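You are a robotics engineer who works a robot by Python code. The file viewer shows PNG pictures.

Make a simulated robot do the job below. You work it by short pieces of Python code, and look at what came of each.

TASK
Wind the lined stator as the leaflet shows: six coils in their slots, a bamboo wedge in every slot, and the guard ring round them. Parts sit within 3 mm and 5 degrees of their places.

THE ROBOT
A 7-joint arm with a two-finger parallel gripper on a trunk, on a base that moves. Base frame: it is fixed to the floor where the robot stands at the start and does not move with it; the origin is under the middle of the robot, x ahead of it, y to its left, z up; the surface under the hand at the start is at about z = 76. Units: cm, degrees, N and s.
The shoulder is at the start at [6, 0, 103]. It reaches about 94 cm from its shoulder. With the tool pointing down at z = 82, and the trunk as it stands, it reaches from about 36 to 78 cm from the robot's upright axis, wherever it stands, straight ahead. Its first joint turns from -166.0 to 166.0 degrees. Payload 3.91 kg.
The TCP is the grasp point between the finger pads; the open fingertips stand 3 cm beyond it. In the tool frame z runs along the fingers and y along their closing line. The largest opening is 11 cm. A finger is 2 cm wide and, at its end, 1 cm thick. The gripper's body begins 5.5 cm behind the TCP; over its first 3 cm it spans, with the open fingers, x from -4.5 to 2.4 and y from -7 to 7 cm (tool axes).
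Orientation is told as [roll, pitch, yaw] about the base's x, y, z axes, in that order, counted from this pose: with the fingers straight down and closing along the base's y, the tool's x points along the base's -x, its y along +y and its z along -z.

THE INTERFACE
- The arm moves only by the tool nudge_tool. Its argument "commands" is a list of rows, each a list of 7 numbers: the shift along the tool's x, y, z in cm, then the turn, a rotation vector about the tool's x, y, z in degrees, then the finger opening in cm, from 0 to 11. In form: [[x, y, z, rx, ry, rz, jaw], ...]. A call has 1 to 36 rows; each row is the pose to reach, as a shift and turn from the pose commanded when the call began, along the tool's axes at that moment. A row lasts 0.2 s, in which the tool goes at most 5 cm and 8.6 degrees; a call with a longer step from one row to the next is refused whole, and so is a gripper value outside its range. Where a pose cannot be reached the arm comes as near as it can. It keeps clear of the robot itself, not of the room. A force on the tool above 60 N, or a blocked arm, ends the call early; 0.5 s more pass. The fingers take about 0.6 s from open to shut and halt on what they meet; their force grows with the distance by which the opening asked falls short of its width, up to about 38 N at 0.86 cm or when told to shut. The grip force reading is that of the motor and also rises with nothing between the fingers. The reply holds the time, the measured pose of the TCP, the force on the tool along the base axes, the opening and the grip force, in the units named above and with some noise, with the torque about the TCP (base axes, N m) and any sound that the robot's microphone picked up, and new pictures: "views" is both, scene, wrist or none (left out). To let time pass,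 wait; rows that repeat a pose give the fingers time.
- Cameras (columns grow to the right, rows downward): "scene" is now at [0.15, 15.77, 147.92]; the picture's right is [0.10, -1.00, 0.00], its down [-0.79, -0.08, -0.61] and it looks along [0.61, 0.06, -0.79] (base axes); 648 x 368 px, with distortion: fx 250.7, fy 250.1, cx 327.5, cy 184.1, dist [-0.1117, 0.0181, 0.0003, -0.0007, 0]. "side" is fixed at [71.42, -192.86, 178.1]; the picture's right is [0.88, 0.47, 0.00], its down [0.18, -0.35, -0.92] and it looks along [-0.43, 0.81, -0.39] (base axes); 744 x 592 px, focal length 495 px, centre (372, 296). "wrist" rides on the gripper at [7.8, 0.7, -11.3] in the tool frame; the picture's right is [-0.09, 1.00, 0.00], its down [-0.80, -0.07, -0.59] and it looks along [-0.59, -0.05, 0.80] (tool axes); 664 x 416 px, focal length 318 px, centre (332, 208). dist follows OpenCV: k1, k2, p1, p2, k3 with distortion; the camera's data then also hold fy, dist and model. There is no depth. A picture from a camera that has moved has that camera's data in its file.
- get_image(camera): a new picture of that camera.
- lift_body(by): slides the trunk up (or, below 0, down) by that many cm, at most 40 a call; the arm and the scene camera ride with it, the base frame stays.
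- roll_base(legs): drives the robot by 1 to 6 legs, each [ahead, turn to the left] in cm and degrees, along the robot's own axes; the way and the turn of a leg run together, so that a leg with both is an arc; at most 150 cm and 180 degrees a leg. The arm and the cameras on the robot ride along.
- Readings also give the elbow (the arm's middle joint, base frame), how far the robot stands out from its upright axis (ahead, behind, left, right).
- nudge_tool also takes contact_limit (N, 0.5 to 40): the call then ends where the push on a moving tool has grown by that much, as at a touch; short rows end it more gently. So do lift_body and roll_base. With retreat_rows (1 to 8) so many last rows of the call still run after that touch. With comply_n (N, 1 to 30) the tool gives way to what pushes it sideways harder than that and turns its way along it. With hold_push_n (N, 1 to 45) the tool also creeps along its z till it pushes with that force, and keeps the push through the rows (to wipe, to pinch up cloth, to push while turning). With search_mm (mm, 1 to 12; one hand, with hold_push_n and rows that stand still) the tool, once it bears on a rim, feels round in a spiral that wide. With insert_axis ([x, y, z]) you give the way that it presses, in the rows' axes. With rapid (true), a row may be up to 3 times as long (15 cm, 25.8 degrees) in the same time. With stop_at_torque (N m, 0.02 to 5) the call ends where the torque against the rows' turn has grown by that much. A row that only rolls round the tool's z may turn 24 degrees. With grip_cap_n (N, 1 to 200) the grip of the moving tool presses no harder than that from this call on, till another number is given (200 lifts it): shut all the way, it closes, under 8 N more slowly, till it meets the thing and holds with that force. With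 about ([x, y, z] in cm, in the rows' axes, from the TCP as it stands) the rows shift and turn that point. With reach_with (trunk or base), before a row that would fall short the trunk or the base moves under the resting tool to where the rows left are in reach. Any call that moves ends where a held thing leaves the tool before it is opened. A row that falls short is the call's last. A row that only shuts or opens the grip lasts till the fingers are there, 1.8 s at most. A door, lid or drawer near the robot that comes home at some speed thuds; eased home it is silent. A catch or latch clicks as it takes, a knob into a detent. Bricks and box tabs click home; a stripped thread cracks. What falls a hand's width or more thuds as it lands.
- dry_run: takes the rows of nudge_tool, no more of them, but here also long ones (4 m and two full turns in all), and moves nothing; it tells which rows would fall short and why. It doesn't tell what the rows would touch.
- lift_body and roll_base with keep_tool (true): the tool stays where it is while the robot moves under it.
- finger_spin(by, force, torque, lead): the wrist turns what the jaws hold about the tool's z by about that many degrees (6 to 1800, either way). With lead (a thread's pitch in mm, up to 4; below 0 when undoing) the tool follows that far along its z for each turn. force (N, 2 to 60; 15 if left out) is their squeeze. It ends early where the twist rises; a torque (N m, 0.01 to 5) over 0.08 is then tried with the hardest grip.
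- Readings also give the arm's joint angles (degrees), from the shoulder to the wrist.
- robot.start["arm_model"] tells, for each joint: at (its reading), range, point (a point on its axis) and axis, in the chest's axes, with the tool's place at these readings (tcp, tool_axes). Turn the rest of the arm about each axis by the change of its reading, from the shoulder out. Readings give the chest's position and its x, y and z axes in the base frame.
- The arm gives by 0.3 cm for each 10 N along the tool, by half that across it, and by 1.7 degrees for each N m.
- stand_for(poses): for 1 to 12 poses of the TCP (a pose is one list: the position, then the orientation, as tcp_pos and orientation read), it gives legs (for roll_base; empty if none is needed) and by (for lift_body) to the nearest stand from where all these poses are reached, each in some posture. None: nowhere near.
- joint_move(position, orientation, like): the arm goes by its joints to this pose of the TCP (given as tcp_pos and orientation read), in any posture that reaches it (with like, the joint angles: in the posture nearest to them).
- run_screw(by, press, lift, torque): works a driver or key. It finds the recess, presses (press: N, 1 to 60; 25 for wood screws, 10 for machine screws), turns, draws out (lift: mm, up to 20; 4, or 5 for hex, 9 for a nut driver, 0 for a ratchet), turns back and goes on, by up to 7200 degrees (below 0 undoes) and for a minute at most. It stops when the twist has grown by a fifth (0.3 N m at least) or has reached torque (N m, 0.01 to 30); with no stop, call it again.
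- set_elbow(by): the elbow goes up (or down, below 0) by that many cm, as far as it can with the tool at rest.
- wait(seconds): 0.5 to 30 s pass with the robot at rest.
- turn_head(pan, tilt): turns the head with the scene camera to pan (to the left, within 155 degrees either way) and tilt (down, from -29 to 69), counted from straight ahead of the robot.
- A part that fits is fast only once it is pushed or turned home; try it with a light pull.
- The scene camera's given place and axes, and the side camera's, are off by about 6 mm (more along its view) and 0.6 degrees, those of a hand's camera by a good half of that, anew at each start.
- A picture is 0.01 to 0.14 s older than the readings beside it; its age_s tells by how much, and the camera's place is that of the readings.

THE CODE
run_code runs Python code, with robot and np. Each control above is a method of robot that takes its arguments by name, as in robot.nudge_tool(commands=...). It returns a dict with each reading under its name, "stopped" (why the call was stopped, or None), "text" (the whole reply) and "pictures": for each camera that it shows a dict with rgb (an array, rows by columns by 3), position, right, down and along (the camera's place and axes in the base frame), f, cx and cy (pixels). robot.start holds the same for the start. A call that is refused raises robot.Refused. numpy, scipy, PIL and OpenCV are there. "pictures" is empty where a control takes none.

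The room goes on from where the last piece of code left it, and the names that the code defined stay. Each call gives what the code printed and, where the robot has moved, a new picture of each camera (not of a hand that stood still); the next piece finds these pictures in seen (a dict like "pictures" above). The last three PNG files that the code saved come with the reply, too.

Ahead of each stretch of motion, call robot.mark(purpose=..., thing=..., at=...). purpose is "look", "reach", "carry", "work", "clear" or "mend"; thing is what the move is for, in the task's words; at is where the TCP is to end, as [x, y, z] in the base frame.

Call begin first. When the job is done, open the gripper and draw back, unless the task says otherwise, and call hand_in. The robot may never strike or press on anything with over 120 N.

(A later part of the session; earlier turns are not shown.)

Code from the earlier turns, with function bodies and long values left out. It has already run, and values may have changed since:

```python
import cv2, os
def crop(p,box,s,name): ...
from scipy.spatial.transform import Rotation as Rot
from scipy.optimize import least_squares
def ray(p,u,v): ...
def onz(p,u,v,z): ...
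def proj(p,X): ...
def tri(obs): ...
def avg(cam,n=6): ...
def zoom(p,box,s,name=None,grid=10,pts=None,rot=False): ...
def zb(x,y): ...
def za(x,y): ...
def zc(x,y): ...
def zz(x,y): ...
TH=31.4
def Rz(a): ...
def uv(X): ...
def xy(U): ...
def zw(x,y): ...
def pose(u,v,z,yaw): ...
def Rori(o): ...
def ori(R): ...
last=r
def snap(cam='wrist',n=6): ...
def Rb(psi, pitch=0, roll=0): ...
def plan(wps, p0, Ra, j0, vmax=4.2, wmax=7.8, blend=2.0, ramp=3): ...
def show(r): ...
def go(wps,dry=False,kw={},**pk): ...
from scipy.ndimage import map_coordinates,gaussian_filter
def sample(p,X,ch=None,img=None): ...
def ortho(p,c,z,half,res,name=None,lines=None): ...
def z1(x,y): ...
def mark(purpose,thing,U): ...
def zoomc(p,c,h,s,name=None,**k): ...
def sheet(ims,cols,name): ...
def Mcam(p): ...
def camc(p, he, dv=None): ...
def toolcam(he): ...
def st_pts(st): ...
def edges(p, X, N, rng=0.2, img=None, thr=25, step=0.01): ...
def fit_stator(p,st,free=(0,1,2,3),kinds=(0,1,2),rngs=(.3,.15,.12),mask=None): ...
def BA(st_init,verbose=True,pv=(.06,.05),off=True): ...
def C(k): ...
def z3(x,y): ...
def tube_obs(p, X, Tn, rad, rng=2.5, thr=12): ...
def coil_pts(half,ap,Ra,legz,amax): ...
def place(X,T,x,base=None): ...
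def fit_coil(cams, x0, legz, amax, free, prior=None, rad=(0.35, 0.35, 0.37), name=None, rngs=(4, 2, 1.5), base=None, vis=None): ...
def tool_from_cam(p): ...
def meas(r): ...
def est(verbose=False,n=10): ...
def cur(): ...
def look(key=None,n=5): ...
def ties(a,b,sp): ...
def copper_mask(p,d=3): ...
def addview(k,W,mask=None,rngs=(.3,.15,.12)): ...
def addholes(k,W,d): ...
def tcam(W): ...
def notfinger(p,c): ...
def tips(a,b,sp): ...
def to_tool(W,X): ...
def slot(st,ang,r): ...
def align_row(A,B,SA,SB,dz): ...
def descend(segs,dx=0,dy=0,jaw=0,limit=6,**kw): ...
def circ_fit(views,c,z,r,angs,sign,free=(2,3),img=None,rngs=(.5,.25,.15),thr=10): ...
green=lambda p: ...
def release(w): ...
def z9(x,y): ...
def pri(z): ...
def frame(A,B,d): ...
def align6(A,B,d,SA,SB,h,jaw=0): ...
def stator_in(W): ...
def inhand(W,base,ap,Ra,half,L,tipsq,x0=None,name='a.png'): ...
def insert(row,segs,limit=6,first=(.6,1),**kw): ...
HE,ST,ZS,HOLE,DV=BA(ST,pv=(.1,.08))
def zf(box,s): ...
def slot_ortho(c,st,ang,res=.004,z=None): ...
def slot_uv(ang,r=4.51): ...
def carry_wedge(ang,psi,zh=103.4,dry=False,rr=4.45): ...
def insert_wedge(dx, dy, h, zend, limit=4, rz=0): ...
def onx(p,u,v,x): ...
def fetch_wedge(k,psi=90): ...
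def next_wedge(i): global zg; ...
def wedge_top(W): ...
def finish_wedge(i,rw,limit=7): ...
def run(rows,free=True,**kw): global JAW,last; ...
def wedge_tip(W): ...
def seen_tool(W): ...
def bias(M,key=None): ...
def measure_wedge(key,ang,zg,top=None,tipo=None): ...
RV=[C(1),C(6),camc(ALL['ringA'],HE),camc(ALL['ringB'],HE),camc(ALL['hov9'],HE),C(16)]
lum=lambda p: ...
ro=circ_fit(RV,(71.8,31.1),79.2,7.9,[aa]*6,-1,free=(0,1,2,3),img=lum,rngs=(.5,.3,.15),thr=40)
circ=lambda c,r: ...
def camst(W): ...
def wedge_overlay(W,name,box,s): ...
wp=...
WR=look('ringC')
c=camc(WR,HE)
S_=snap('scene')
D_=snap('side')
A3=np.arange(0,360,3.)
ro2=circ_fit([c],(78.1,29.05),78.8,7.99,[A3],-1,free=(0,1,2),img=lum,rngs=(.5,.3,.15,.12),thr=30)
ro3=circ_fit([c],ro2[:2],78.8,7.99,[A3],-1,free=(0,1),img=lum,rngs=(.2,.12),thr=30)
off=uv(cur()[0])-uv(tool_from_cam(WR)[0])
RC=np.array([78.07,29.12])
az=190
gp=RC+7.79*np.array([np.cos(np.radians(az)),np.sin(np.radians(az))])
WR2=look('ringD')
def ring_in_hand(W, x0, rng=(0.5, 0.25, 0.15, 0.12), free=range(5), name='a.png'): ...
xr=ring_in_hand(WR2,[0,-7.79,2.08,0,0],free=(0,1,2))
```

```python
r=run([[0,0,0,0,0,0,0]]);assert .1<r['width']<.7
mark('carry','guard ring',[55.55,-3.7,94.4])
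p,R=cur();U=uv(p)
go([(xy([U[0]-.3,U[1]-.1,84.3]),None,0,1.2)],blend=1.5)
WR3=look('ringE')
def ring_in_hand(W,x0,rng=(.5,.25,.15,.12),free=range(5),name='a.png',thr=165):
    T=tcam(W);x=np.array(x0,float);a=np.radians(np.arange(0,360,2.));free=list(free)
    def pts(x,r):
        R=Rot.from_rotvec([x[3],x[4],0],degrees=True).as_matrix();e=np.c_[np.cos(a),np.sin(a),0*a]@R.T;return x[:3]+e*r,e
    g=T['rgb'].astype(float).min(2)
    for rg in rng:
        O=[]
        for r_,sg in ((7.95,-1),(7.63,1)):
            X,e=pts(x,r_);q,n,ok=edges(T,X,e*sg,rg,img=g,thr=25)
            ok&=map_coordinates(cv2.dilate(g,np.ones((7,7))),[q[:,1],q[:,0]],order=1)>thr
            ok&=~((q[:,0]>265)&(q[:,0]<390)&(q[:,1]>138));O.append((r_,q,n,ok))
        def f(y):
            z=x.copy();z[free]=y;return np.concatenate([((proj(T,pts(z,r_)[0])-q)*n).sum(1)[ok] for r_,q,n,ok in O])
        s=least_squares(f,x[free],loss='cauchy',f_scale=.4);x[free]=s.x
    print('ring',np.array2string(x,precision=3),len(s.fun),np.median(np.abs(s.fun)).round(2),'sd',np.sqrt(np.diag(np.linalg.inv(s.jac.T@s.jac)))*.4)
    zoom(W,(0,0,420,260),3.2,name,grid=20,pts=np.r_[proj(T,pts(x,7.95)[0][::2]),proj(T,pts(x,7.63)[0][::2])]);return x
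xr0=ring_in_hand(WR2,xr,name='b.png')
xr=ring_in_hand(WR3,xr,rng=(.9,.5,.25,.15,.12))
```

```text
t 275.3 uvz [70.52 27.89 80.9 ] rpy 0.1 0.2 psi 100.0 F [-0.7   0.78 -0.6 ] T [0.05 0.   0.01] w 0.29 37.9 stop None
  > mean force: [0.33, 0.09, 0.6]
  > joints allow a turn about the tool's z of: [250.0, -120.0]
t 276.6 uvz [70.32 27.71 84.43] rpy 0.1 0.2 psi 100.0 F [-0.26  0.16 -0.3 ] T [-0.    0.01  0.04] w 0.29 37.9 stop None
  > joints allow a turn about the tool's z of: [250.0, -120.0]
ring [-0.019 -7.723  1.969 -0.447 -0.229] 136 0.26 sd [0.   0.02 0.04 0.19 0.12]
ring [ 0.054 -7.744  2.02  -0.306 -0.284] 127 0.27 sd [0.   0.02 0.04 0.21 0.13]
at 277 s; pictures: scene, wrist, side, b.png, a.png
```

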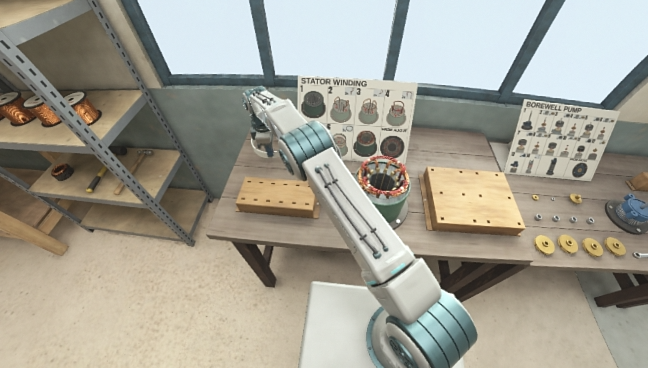

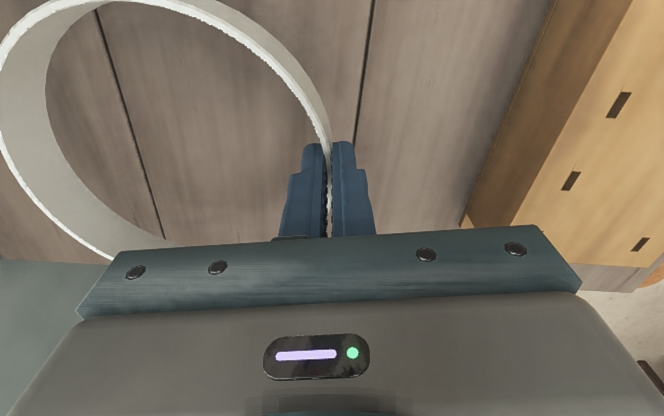

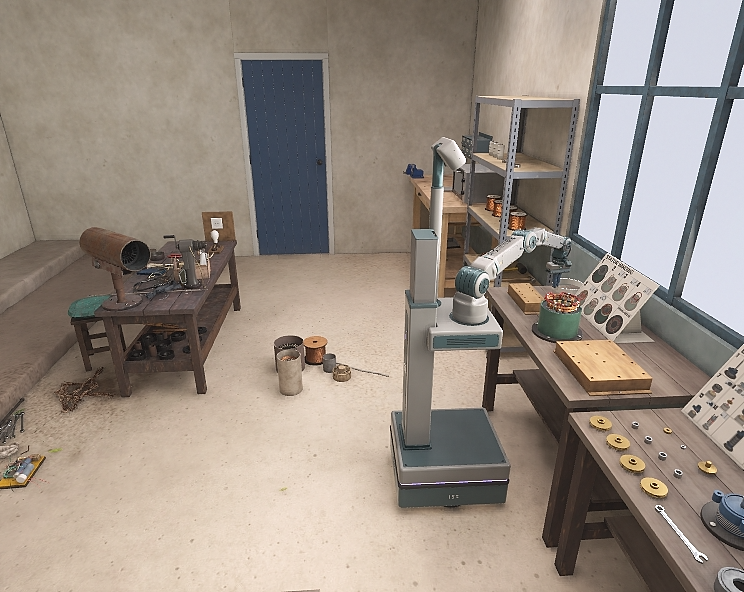

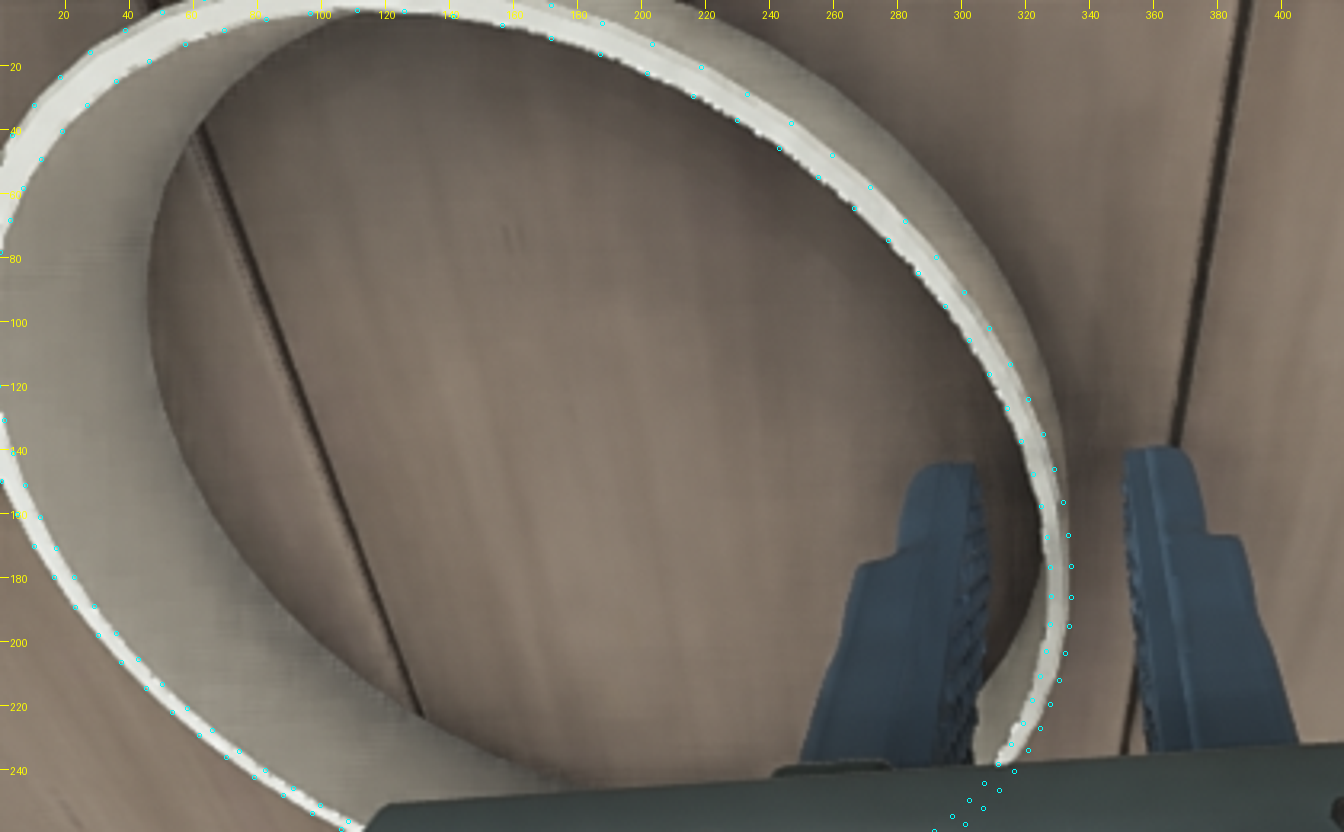

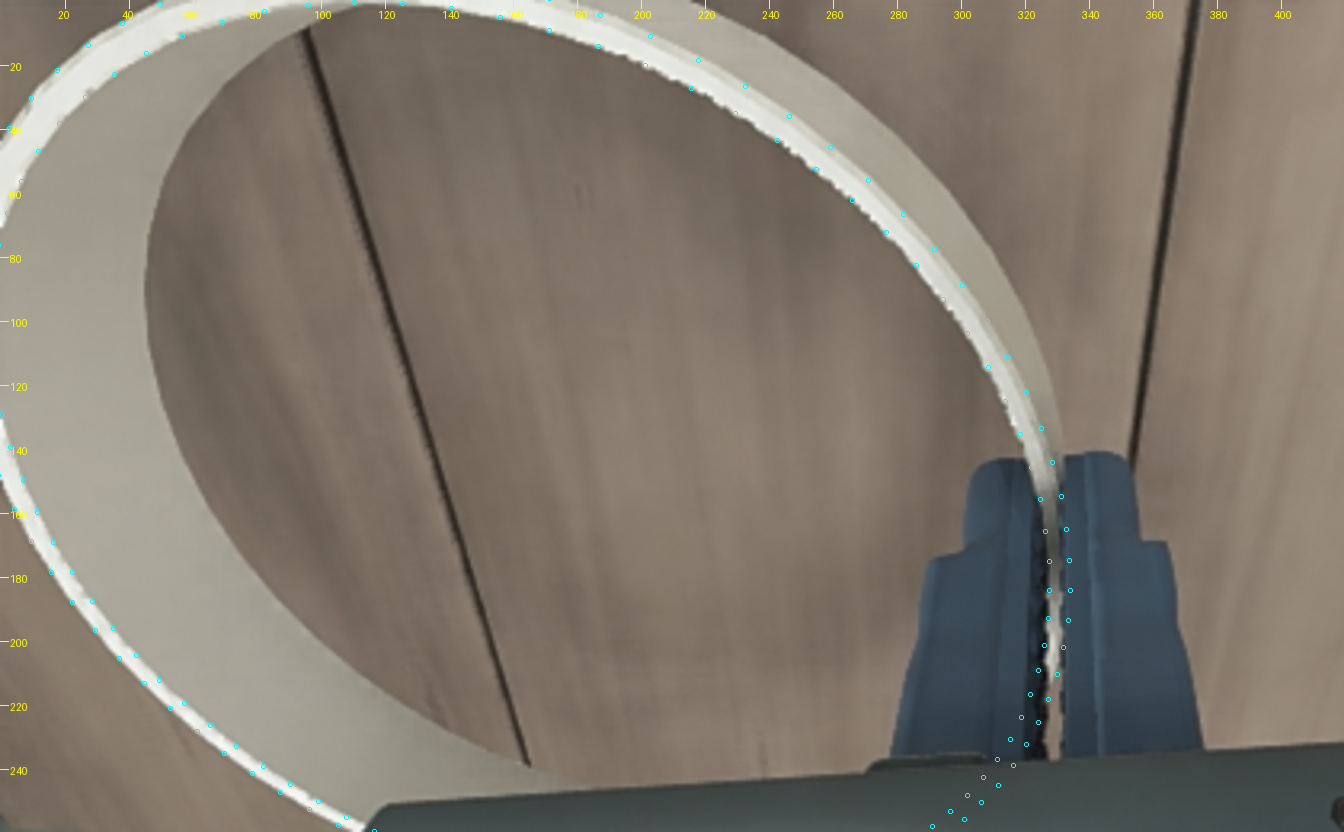

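```python
Cb=np.array([.05,-7.76,5.0]);Rr=Rb(0.25,0,5.2)
def tcp_for(zc,dv=0): return xy([ST[0],ST[1]+dv,zc])-Rr@Cb
print(uv(tcp_for(88.72)),uv(tcp_for(88.72)+Rr@[0,-1.15,3]))
wp=[(xy([61,26,92]),Rb(92),0),(xy([57.5,12,100]),Rb(45,0,2.5),0),(tcp_for(94.8),Rr,0),(tcp_for(92.9),None,0,1.5)]
go(wp,dry=True,vmax=3.5,wmax=6.5)
go(wp,vmax=3.5,wmax=6.5)
WR4=look('ringF')
xr=ring_in_hand(WR4,xr,rng=(.5,.25,.15,.12))
def mask_ring(W):
    m=copper_mask(W);T=toolcam(HE);a=np.linspace(0,6.283,400);M=np.zeros((416,664),np.uint8)
    for z in np.linspace(0,3,25):
        q=proj(T,np.c_[xr[0]+7.8*np.cos(a),xr[1]+7.8*np.sin(a),xr[2]+z+0*a]);cv2.polylines(M,[q.astype(np.int32)],False,1,13)
    return m&(M==0)
sF,eF,m=fit_stator(camc(WR4,HE),ST,kinds=(0,3),mask=mask_ring(WR4));print(sF[:4],m,eF[2].sum())
zoom(WR4,(60,0,340,240),4.5,'b.png',pts=proj(camc(WR4,HE),st_pts(sF)[0][eF[2]]))
print('stator axis at ring-bottom height, in the tool:',to_tool(WR4,xy([sF[0],sF[1],92.9])),Cb)
```

```text
[55.57 -4.23 94.4 ] [55.58 -5.1  91.31]
21 every row is in reach
t 281.3 uvz [55.61 -4.31 98.48] rpy 5.3 -0.1 psi 0.5 F [ 0.09 -0.05 -0.2 ] T [0.04 0.03 0.02] w 0.29 38.2 stop None
  > joints allow a turn about the tool's z of: [210.0, -180.0]
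ring [ 0.053 -7.714  1.948 -0.881 -0.295] 119 0.33 sd [0.01 0.02 0.05 0.23 0.15]
[ 55.6  -11.45  88.02   0.6 ] 0.13816876227691235 51
stator axis at ring-bottom height, in the tool: [[ 0.12 -7.64  4.92]] [ 0.05 -7.76  5.  ]
at 281 s; pictures: scene, wrist, side, a.png, b.png
```

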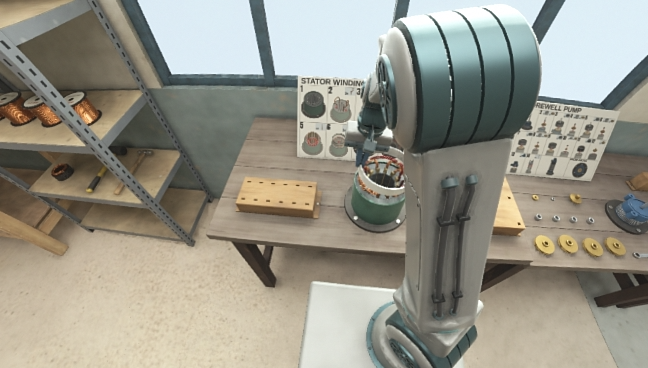

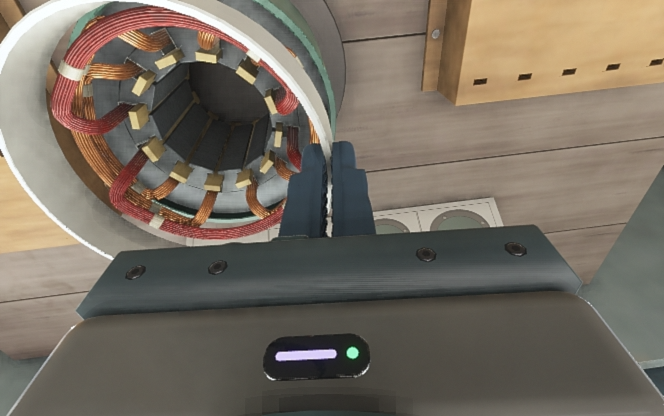

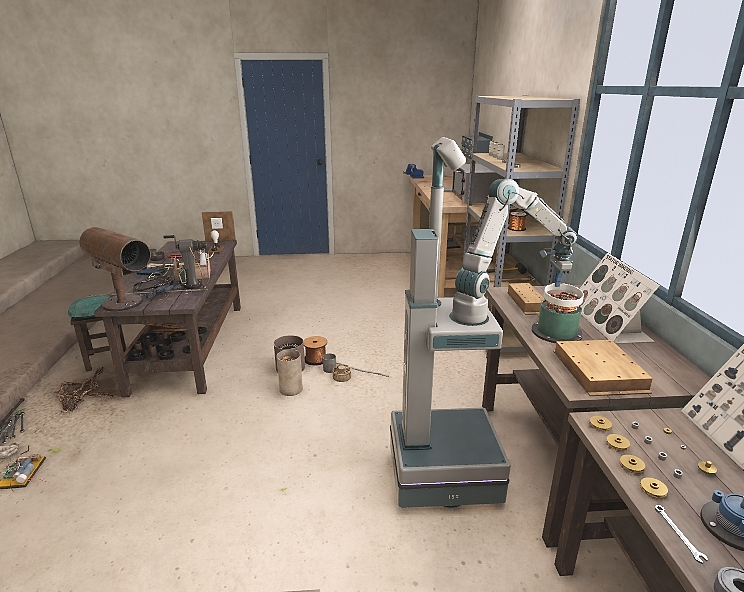

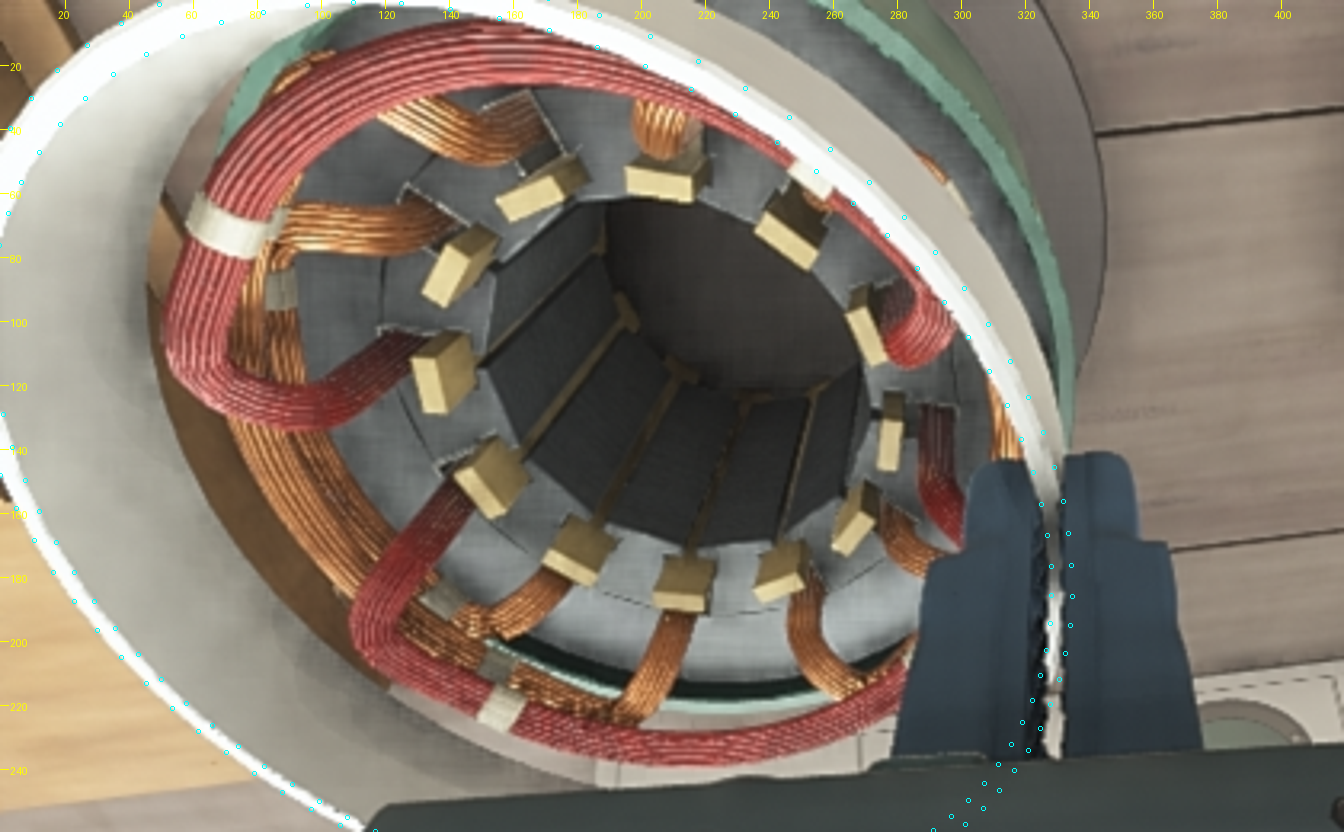

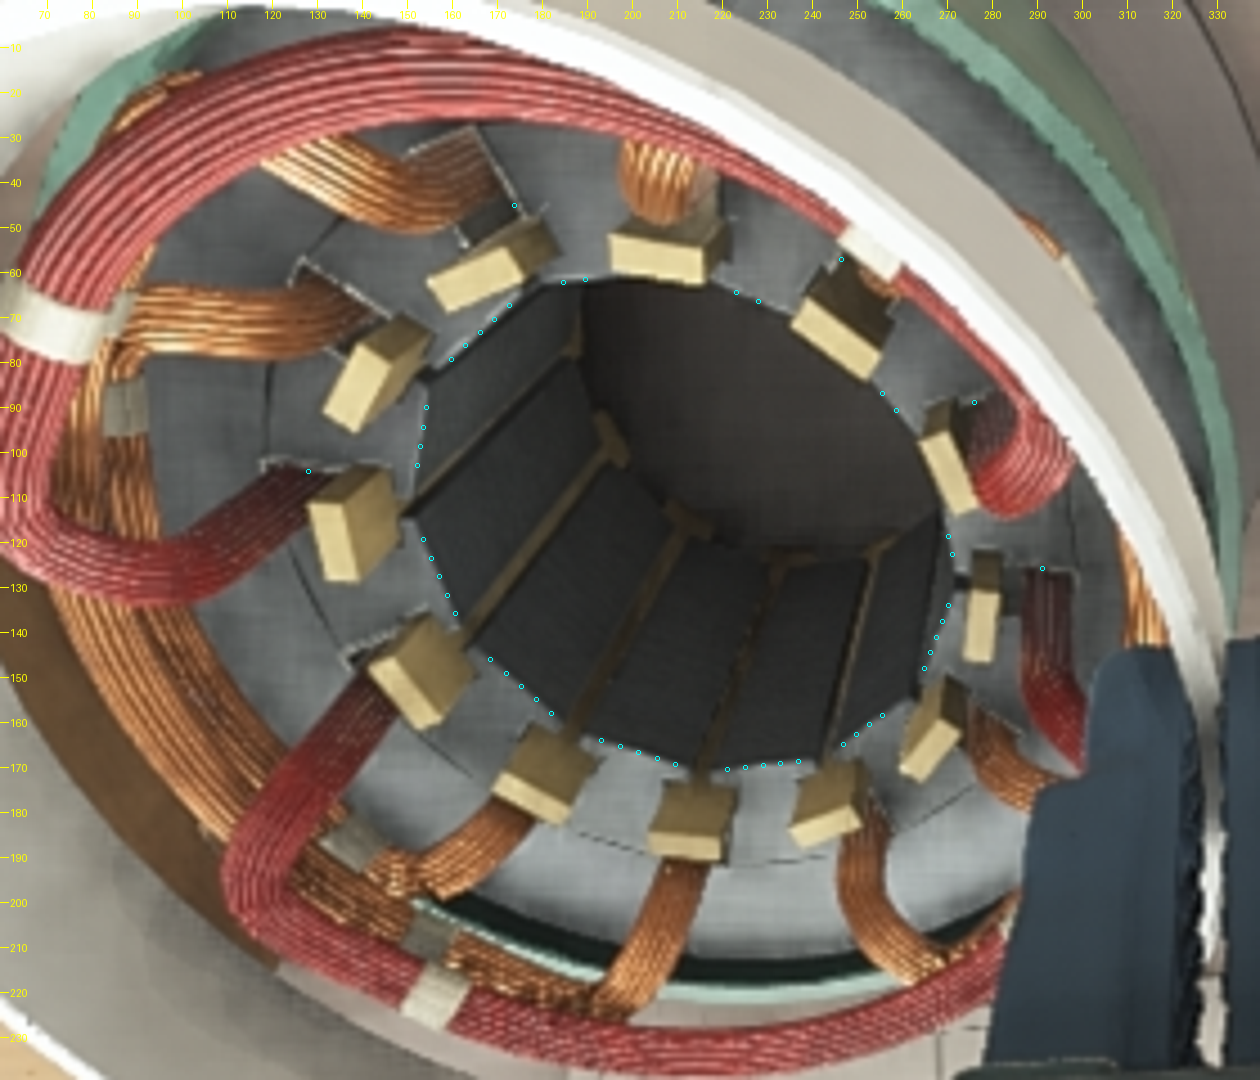

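```python
p,R=cur();z0=uv(p)[2];print(uv(p))
dn=R.T@np.array([0,0,-1.]);rows=[]
zs=list(np.linspace(.3,2.8,8))+list(np.linspace(3.0,z0-94.45,8))
for z in zs:
    lat=np.array([.03,.07 if z<3.7 else .03,0]);rows.append([float(v) for v in lat+dn*z]+[0,0,0,0])
r=run(rows,contact_limit=4)
WR5=look('ringG')
x5=ring_in_hand(WR5,xr,rng=(.5,.25,.15,.12))
S_=snap('scene');D_=snap('side')
sheet([zoomc(S_,(378,182),40,8.5),zoomc(D_,(560,305),34,10)],2,'b.png')
```

```text
[55.61 -4.25 98.56]
t 285.3 uvz [55.55 -4.19 94.63] rpy 5.4 -0.2 psi 0.1 F [ 1.3  -0.56 -0.5 ] T [0.02 0.02 0.04] w 0.29 37.5 stop stopped in row 16: the force on the tool changed by as much as was asked; the commanded pose now lies on the row's line, as far along as the tool got
  > joints allow a turn about the tool's z of: [210.0, -240.0]
  > stopped in row 16: the force on the tool changed by as much as was asked; the commanded pose now lies on the row's line, as far along as the tool got
ring [ 0.046 -7.724  1.989 -0.645 -0.251] 122 0.3 sd [0.   0.02 0.04 0.22 0.15]
at 285 s; pictures: scene, wrist, side, a.png, b.png
```

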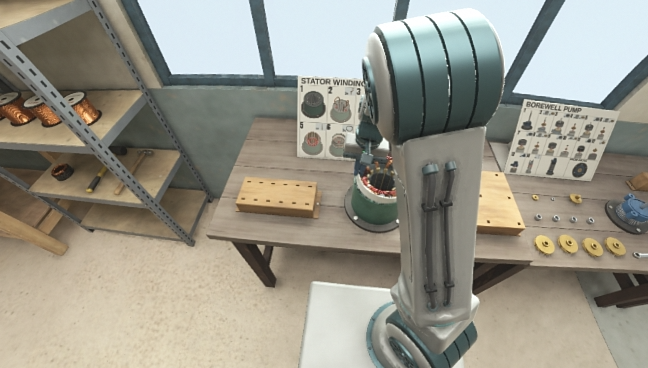

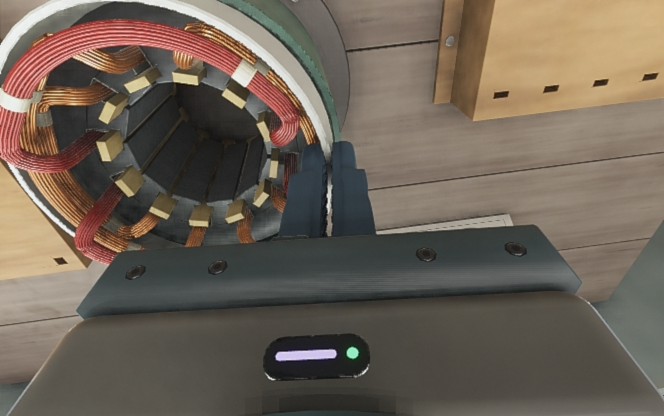

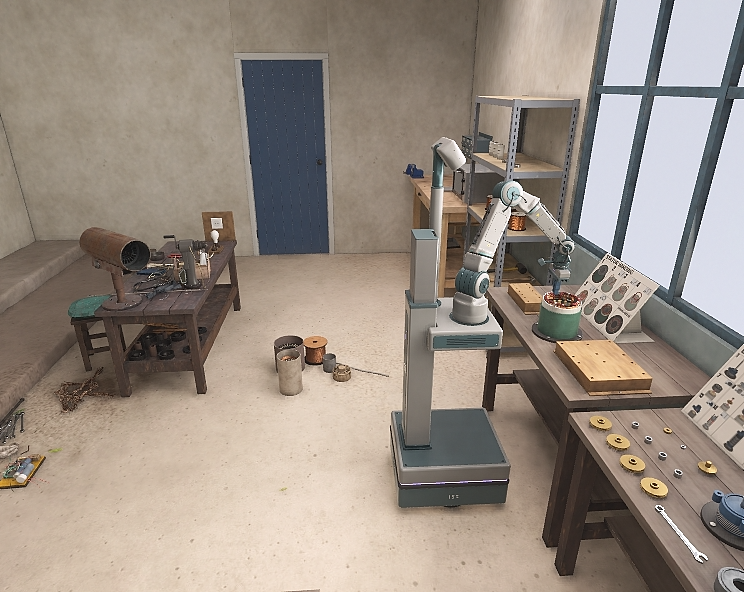

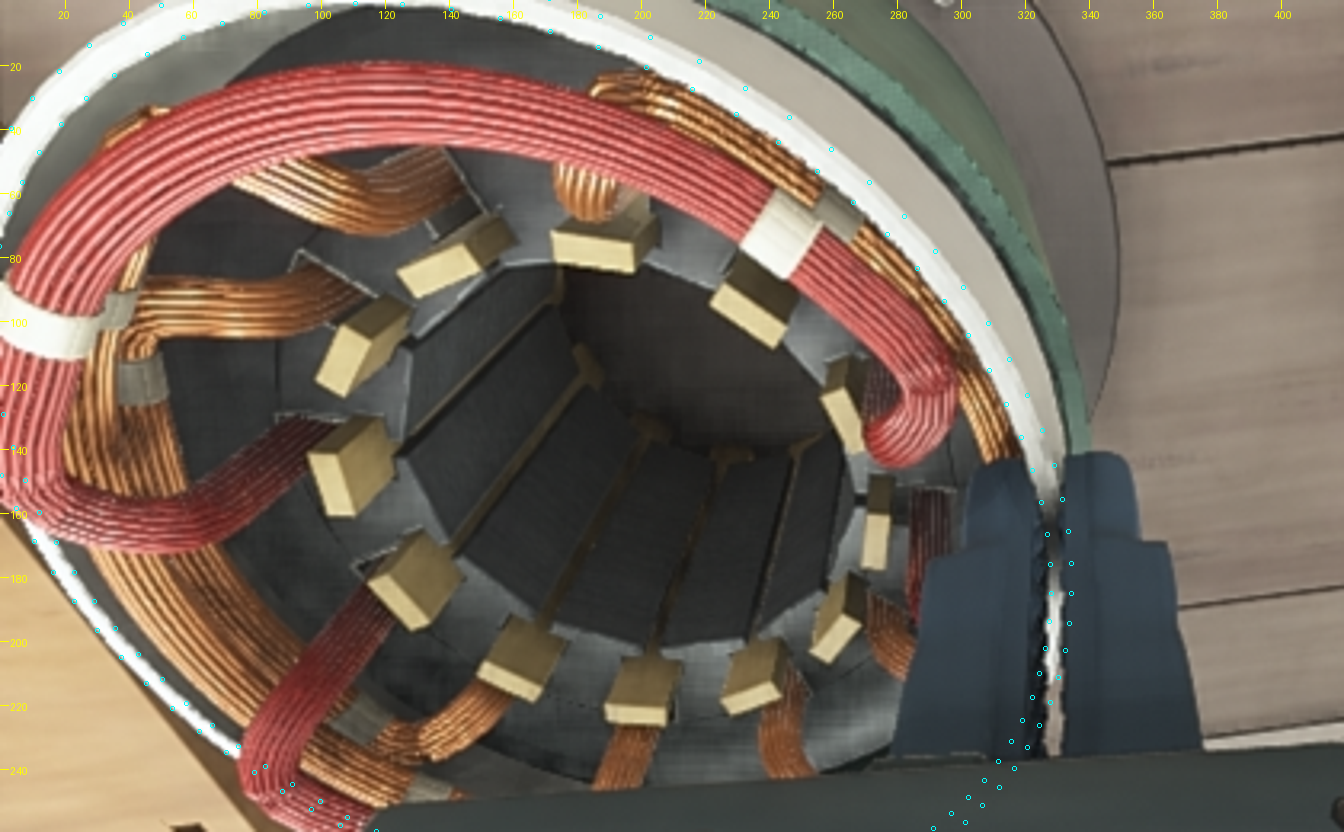

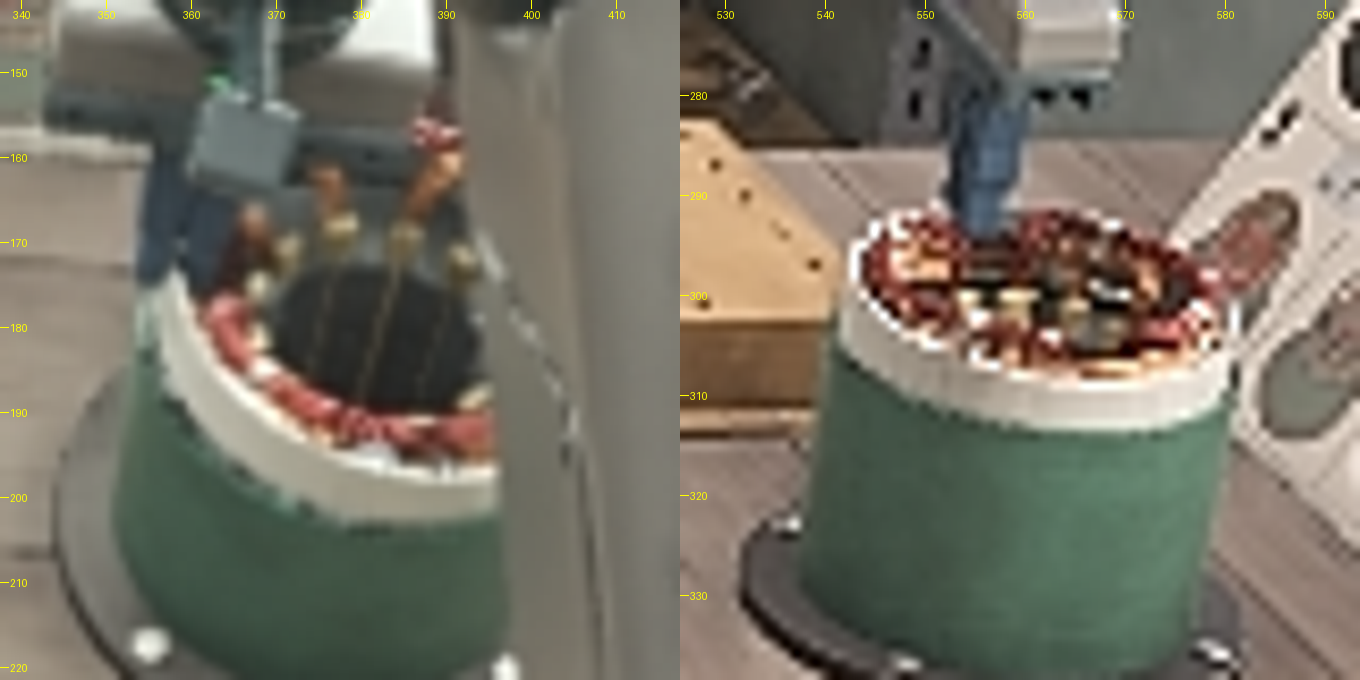

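```python
for fr in ((0,1,2),(0,1)):
    sG,eG,m=fit_stator(camc(WR5,HE),ST,free=fr,kinds=(0,3),mask=mask_ring(WR5),rngs=(.25,.12,.1));print(sG[:4],m,eG[2].sum())
    pt,Rt=tool_from_cam(WR5);cb=uv(pt+Rt@Cb);print('ring bottom centre minus stator',cb-sG[:3])
cG=camc(WR5,HE)
rg=circ_fit([cG],sG[:2],88.71,8.47,[np.arange(100,175,3.)],-1,free=(0,1),img=lambda p:p['rgb'][...,1].astype(float),rngs=(.2,.12))
a=np.radians(np.arange(0,360,4.));T=toolcam(HE)
zoom(WR5,(190,0,350,150),8,'a.png',pts=np.r_[proj(T,np.c_[Cb[0]+7.95*np.cos(a),Cb[1]+7.95*np.sin(a),5.0+0*a]),proj(cG,np.c_[sG[0]+8.08*np.cos(a),sG[1]+8.08*np.sin(a),88.7+0*a]@Rz(TH).T)])
```

```text
[ 55.47 -11.36  87.95   0.25] 0.14511270829052014 52
ring bottom centre minus stator [-0.08  0.02  0.87]
[ 55.48 -11.38  87.91   0.25] 0.1571874619628898 50
ring bottom centre minus stator [-0.09  0.04  0.91]
[ 55.55 -11.31  88.71   8.47] 12 0.34
at 285 s; pictures: a.png
```

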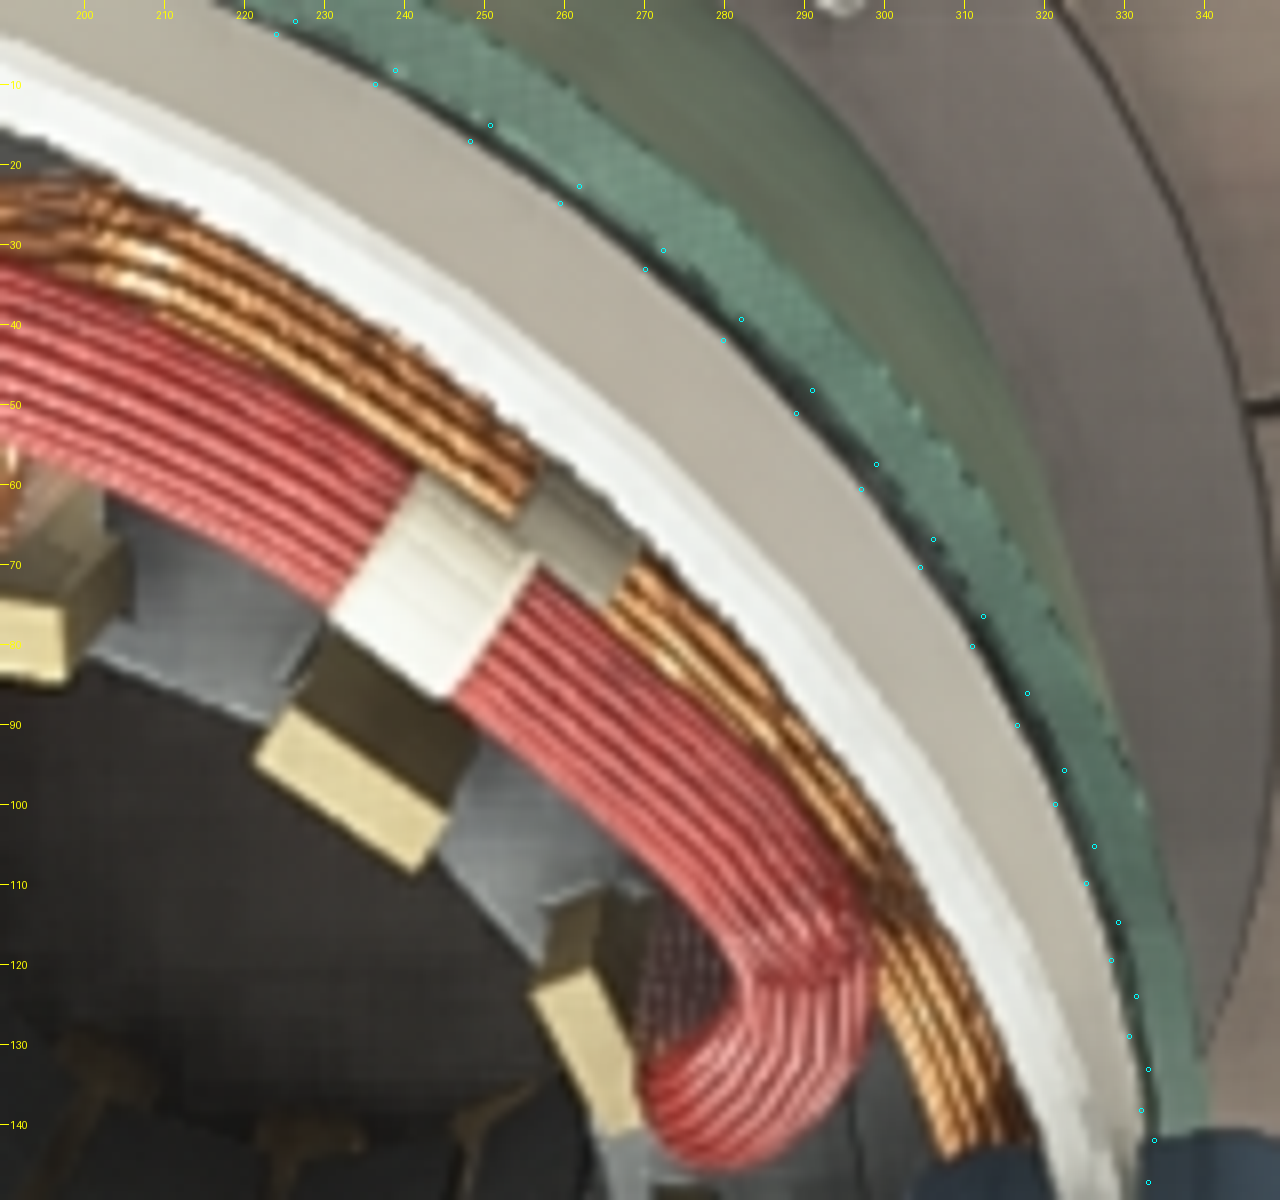

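```python
run([[-.05,-.09,0,0,0,0,0]],contact_limit=4)
mark('clear','guard ring',[55.6,-3,103])
release(.95)
WR6=look('ringH')
S_=snap('scene');D_=snap('side')
sheet([zoomc(S_,(378,182),40,8.5),zoomc(D_,(560,305),34,10)],2,'b.png')
cH=camc(WR6,HE)
zoom(WR6,(0,0,420,260),3.2,'a.png',grid=20,pts=proj(cH,np.c_[ST[0]+7.8*np.cos(a),ST[1]+7.8*np.sin(a),90.87+0*a]@Rz(TH).T))
```

```text
t 286.0 uvz [55.62 -4.22 94.55] rpy 5.5 -0.2 psi 0.1 F [-0.32  3.12  0.4 ] T [0.08 0.01 0.  ] w 0.29 37.9 stop None
  > joints allow a turn about the tool's z of: [210.0, -240.0]
t 286.6 uvz [55.71 -4.45 94.68] rpy 5.5 -0.1 psi 0.1 F [0.1  0.17 1.1 ] T [-0.    0.01  0.  ] w 0.99 0.0 stop None
  > mean force: [-0.62, 0.94, 1.36]
  > joints allow a turn about the tool's z of: [210.0, -240.0]
at 287 s; pictures: scene, wrist, side, b.png, a.png
```

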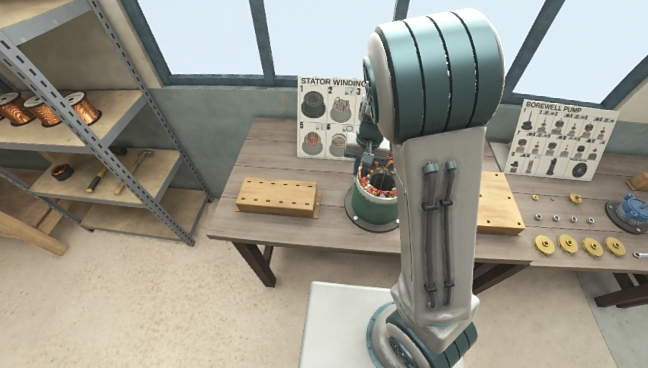

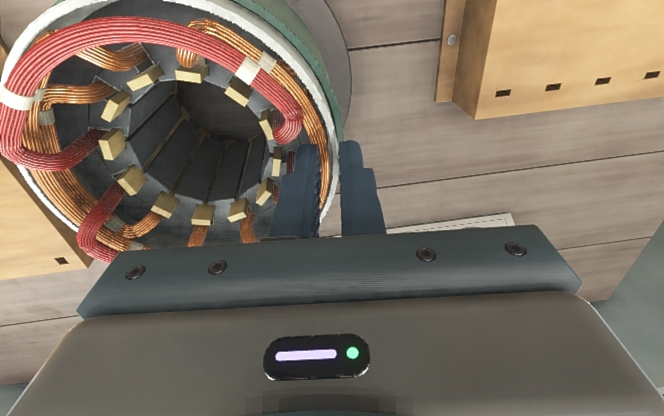

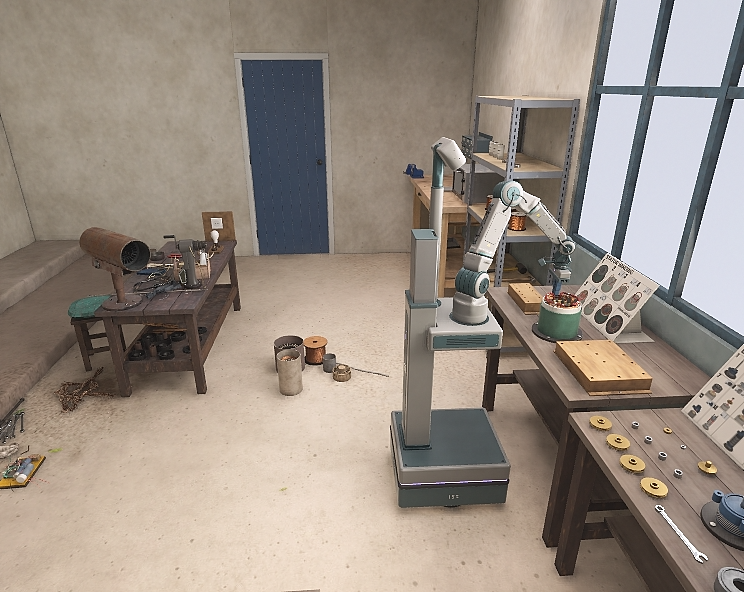

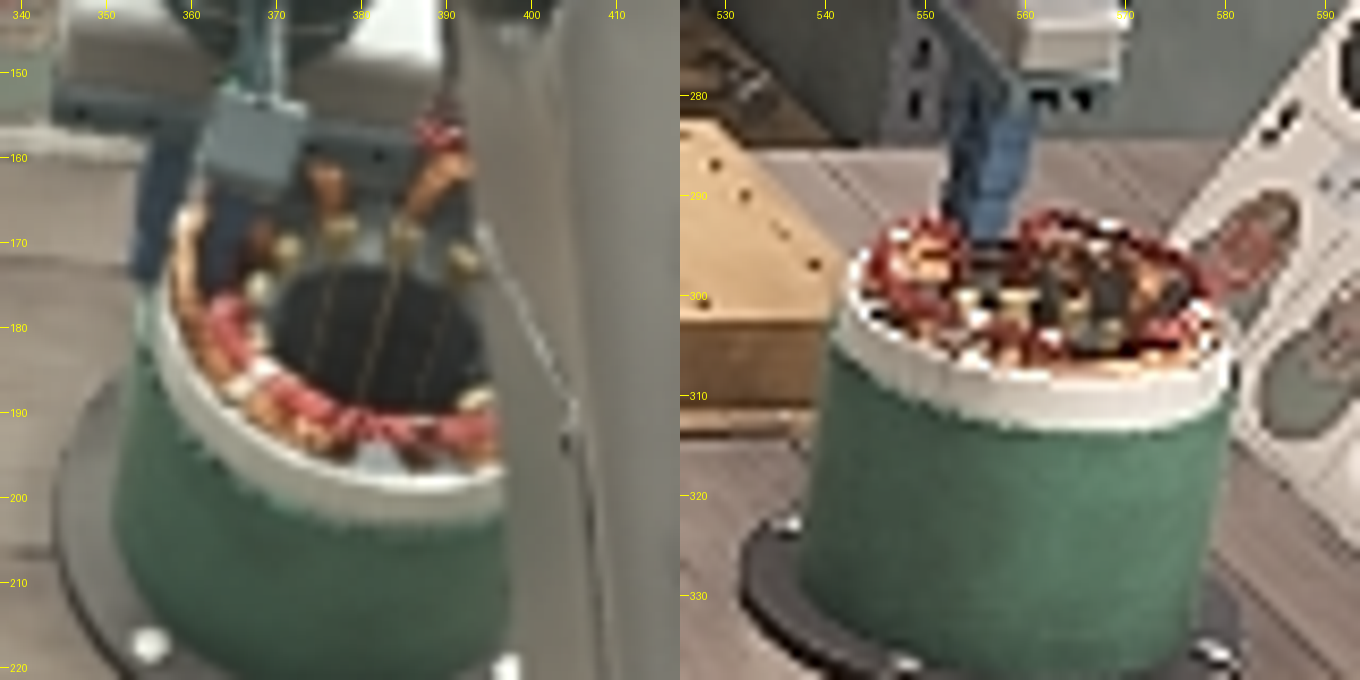

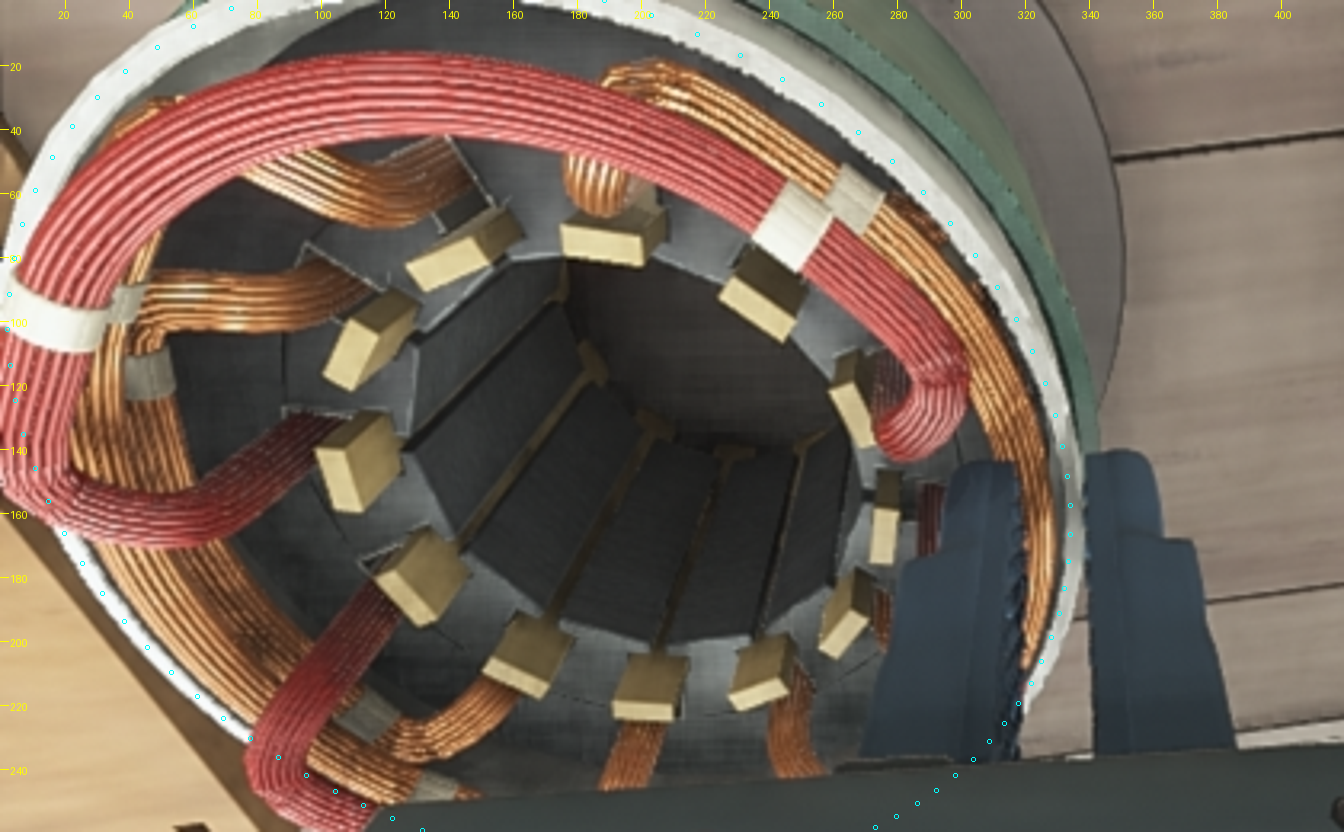

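```python
import inspect
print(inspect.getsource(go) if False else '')
p,R=cur();U=uv(p);print(U)
mark('clear','guard ring',[57,-3,108])
r=go([(xy([U[0],U[1],98]),None,.95,1.5),(xy([57,-3,108]),Rb(0),11)])
p,R=cur();print(uv(p))
try: print(r['text'])
except Exception as e: print(r)
```

```text
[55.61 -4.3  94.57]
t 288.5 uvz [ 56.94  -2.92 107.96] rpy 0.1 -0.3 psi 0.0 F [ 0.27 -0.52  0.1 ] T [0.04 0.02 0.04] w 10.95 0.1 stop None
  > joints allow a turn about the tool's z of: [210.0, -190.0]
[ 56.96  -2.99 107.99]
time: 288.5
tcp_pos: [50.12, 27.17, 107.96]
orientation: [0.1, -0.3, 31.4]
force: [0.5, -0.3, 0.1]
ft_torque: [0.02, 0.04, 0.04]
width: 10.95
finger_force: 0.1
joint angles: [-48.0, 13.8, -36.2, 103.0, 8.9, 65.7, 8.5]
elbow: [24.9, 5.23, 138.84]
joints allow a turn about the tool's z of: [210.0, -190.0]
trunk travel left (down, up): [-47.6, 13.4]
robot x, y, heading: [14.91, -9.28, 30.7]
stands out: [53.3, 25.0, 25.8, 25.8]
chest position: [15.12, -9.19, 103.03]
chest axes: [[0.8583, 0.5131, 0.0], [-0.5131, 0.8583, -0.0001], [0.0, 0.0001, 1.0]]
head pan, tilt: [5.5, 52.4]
at 288 s; pictures: scene, wrist, side
```

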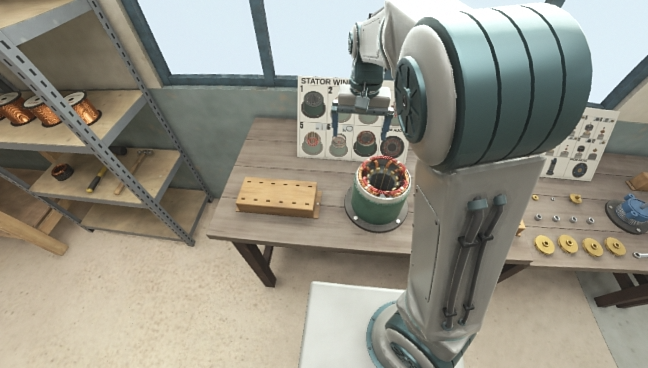

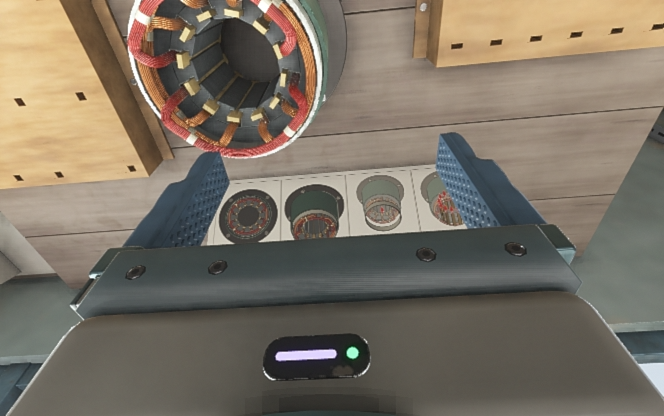

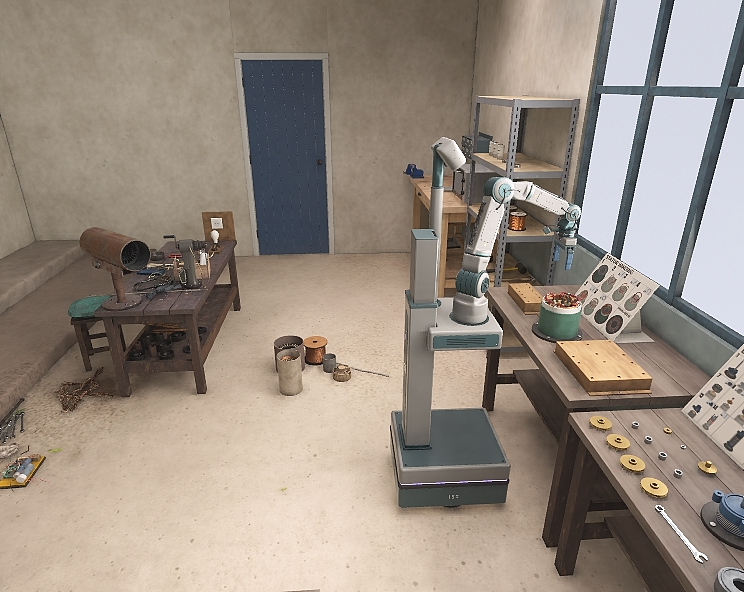

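```python
import inspect
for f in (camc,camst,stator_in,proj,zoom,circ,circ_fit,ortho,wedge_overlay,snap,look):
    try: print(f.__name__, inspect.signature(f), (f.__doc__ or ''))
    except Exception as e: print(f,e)
print(HE, ST)
from PIL import Image
W=seen['wrist'];S=seen['scene'];D=seen['side']
Image.fromarray(W['rgb']).crop((110,0,360,175)).resize((1250,875),Image.LANCZOS).save('fin_w.png')
Image.fromarray(S['rgb']).crop((335,145,430,240)).resize((855,855),Image.LANCZOS).save('fin_s.png')
Image.fromarray(D['rgb']).crop((520,275,605,350)).resize((935,825),Image.LANCZOS).save('fin_d.png')
```

```text
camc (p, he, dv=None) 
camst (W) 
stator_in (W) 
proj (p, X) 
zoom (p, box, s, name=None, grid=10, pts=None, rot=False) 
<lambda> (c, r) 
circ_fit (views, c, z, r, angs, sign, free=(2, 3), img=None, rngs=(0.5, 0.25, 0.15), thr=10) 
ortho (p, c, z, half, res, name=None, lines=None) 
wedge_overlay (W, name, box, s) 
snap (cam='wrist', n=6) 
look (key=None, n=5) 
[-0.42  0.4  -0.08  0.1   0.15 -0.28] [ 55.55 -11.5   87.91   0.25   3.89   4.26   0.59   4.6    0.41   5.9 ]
at 288 s; pictures: fin_w.png, fin_s.png, fin_d.png
```

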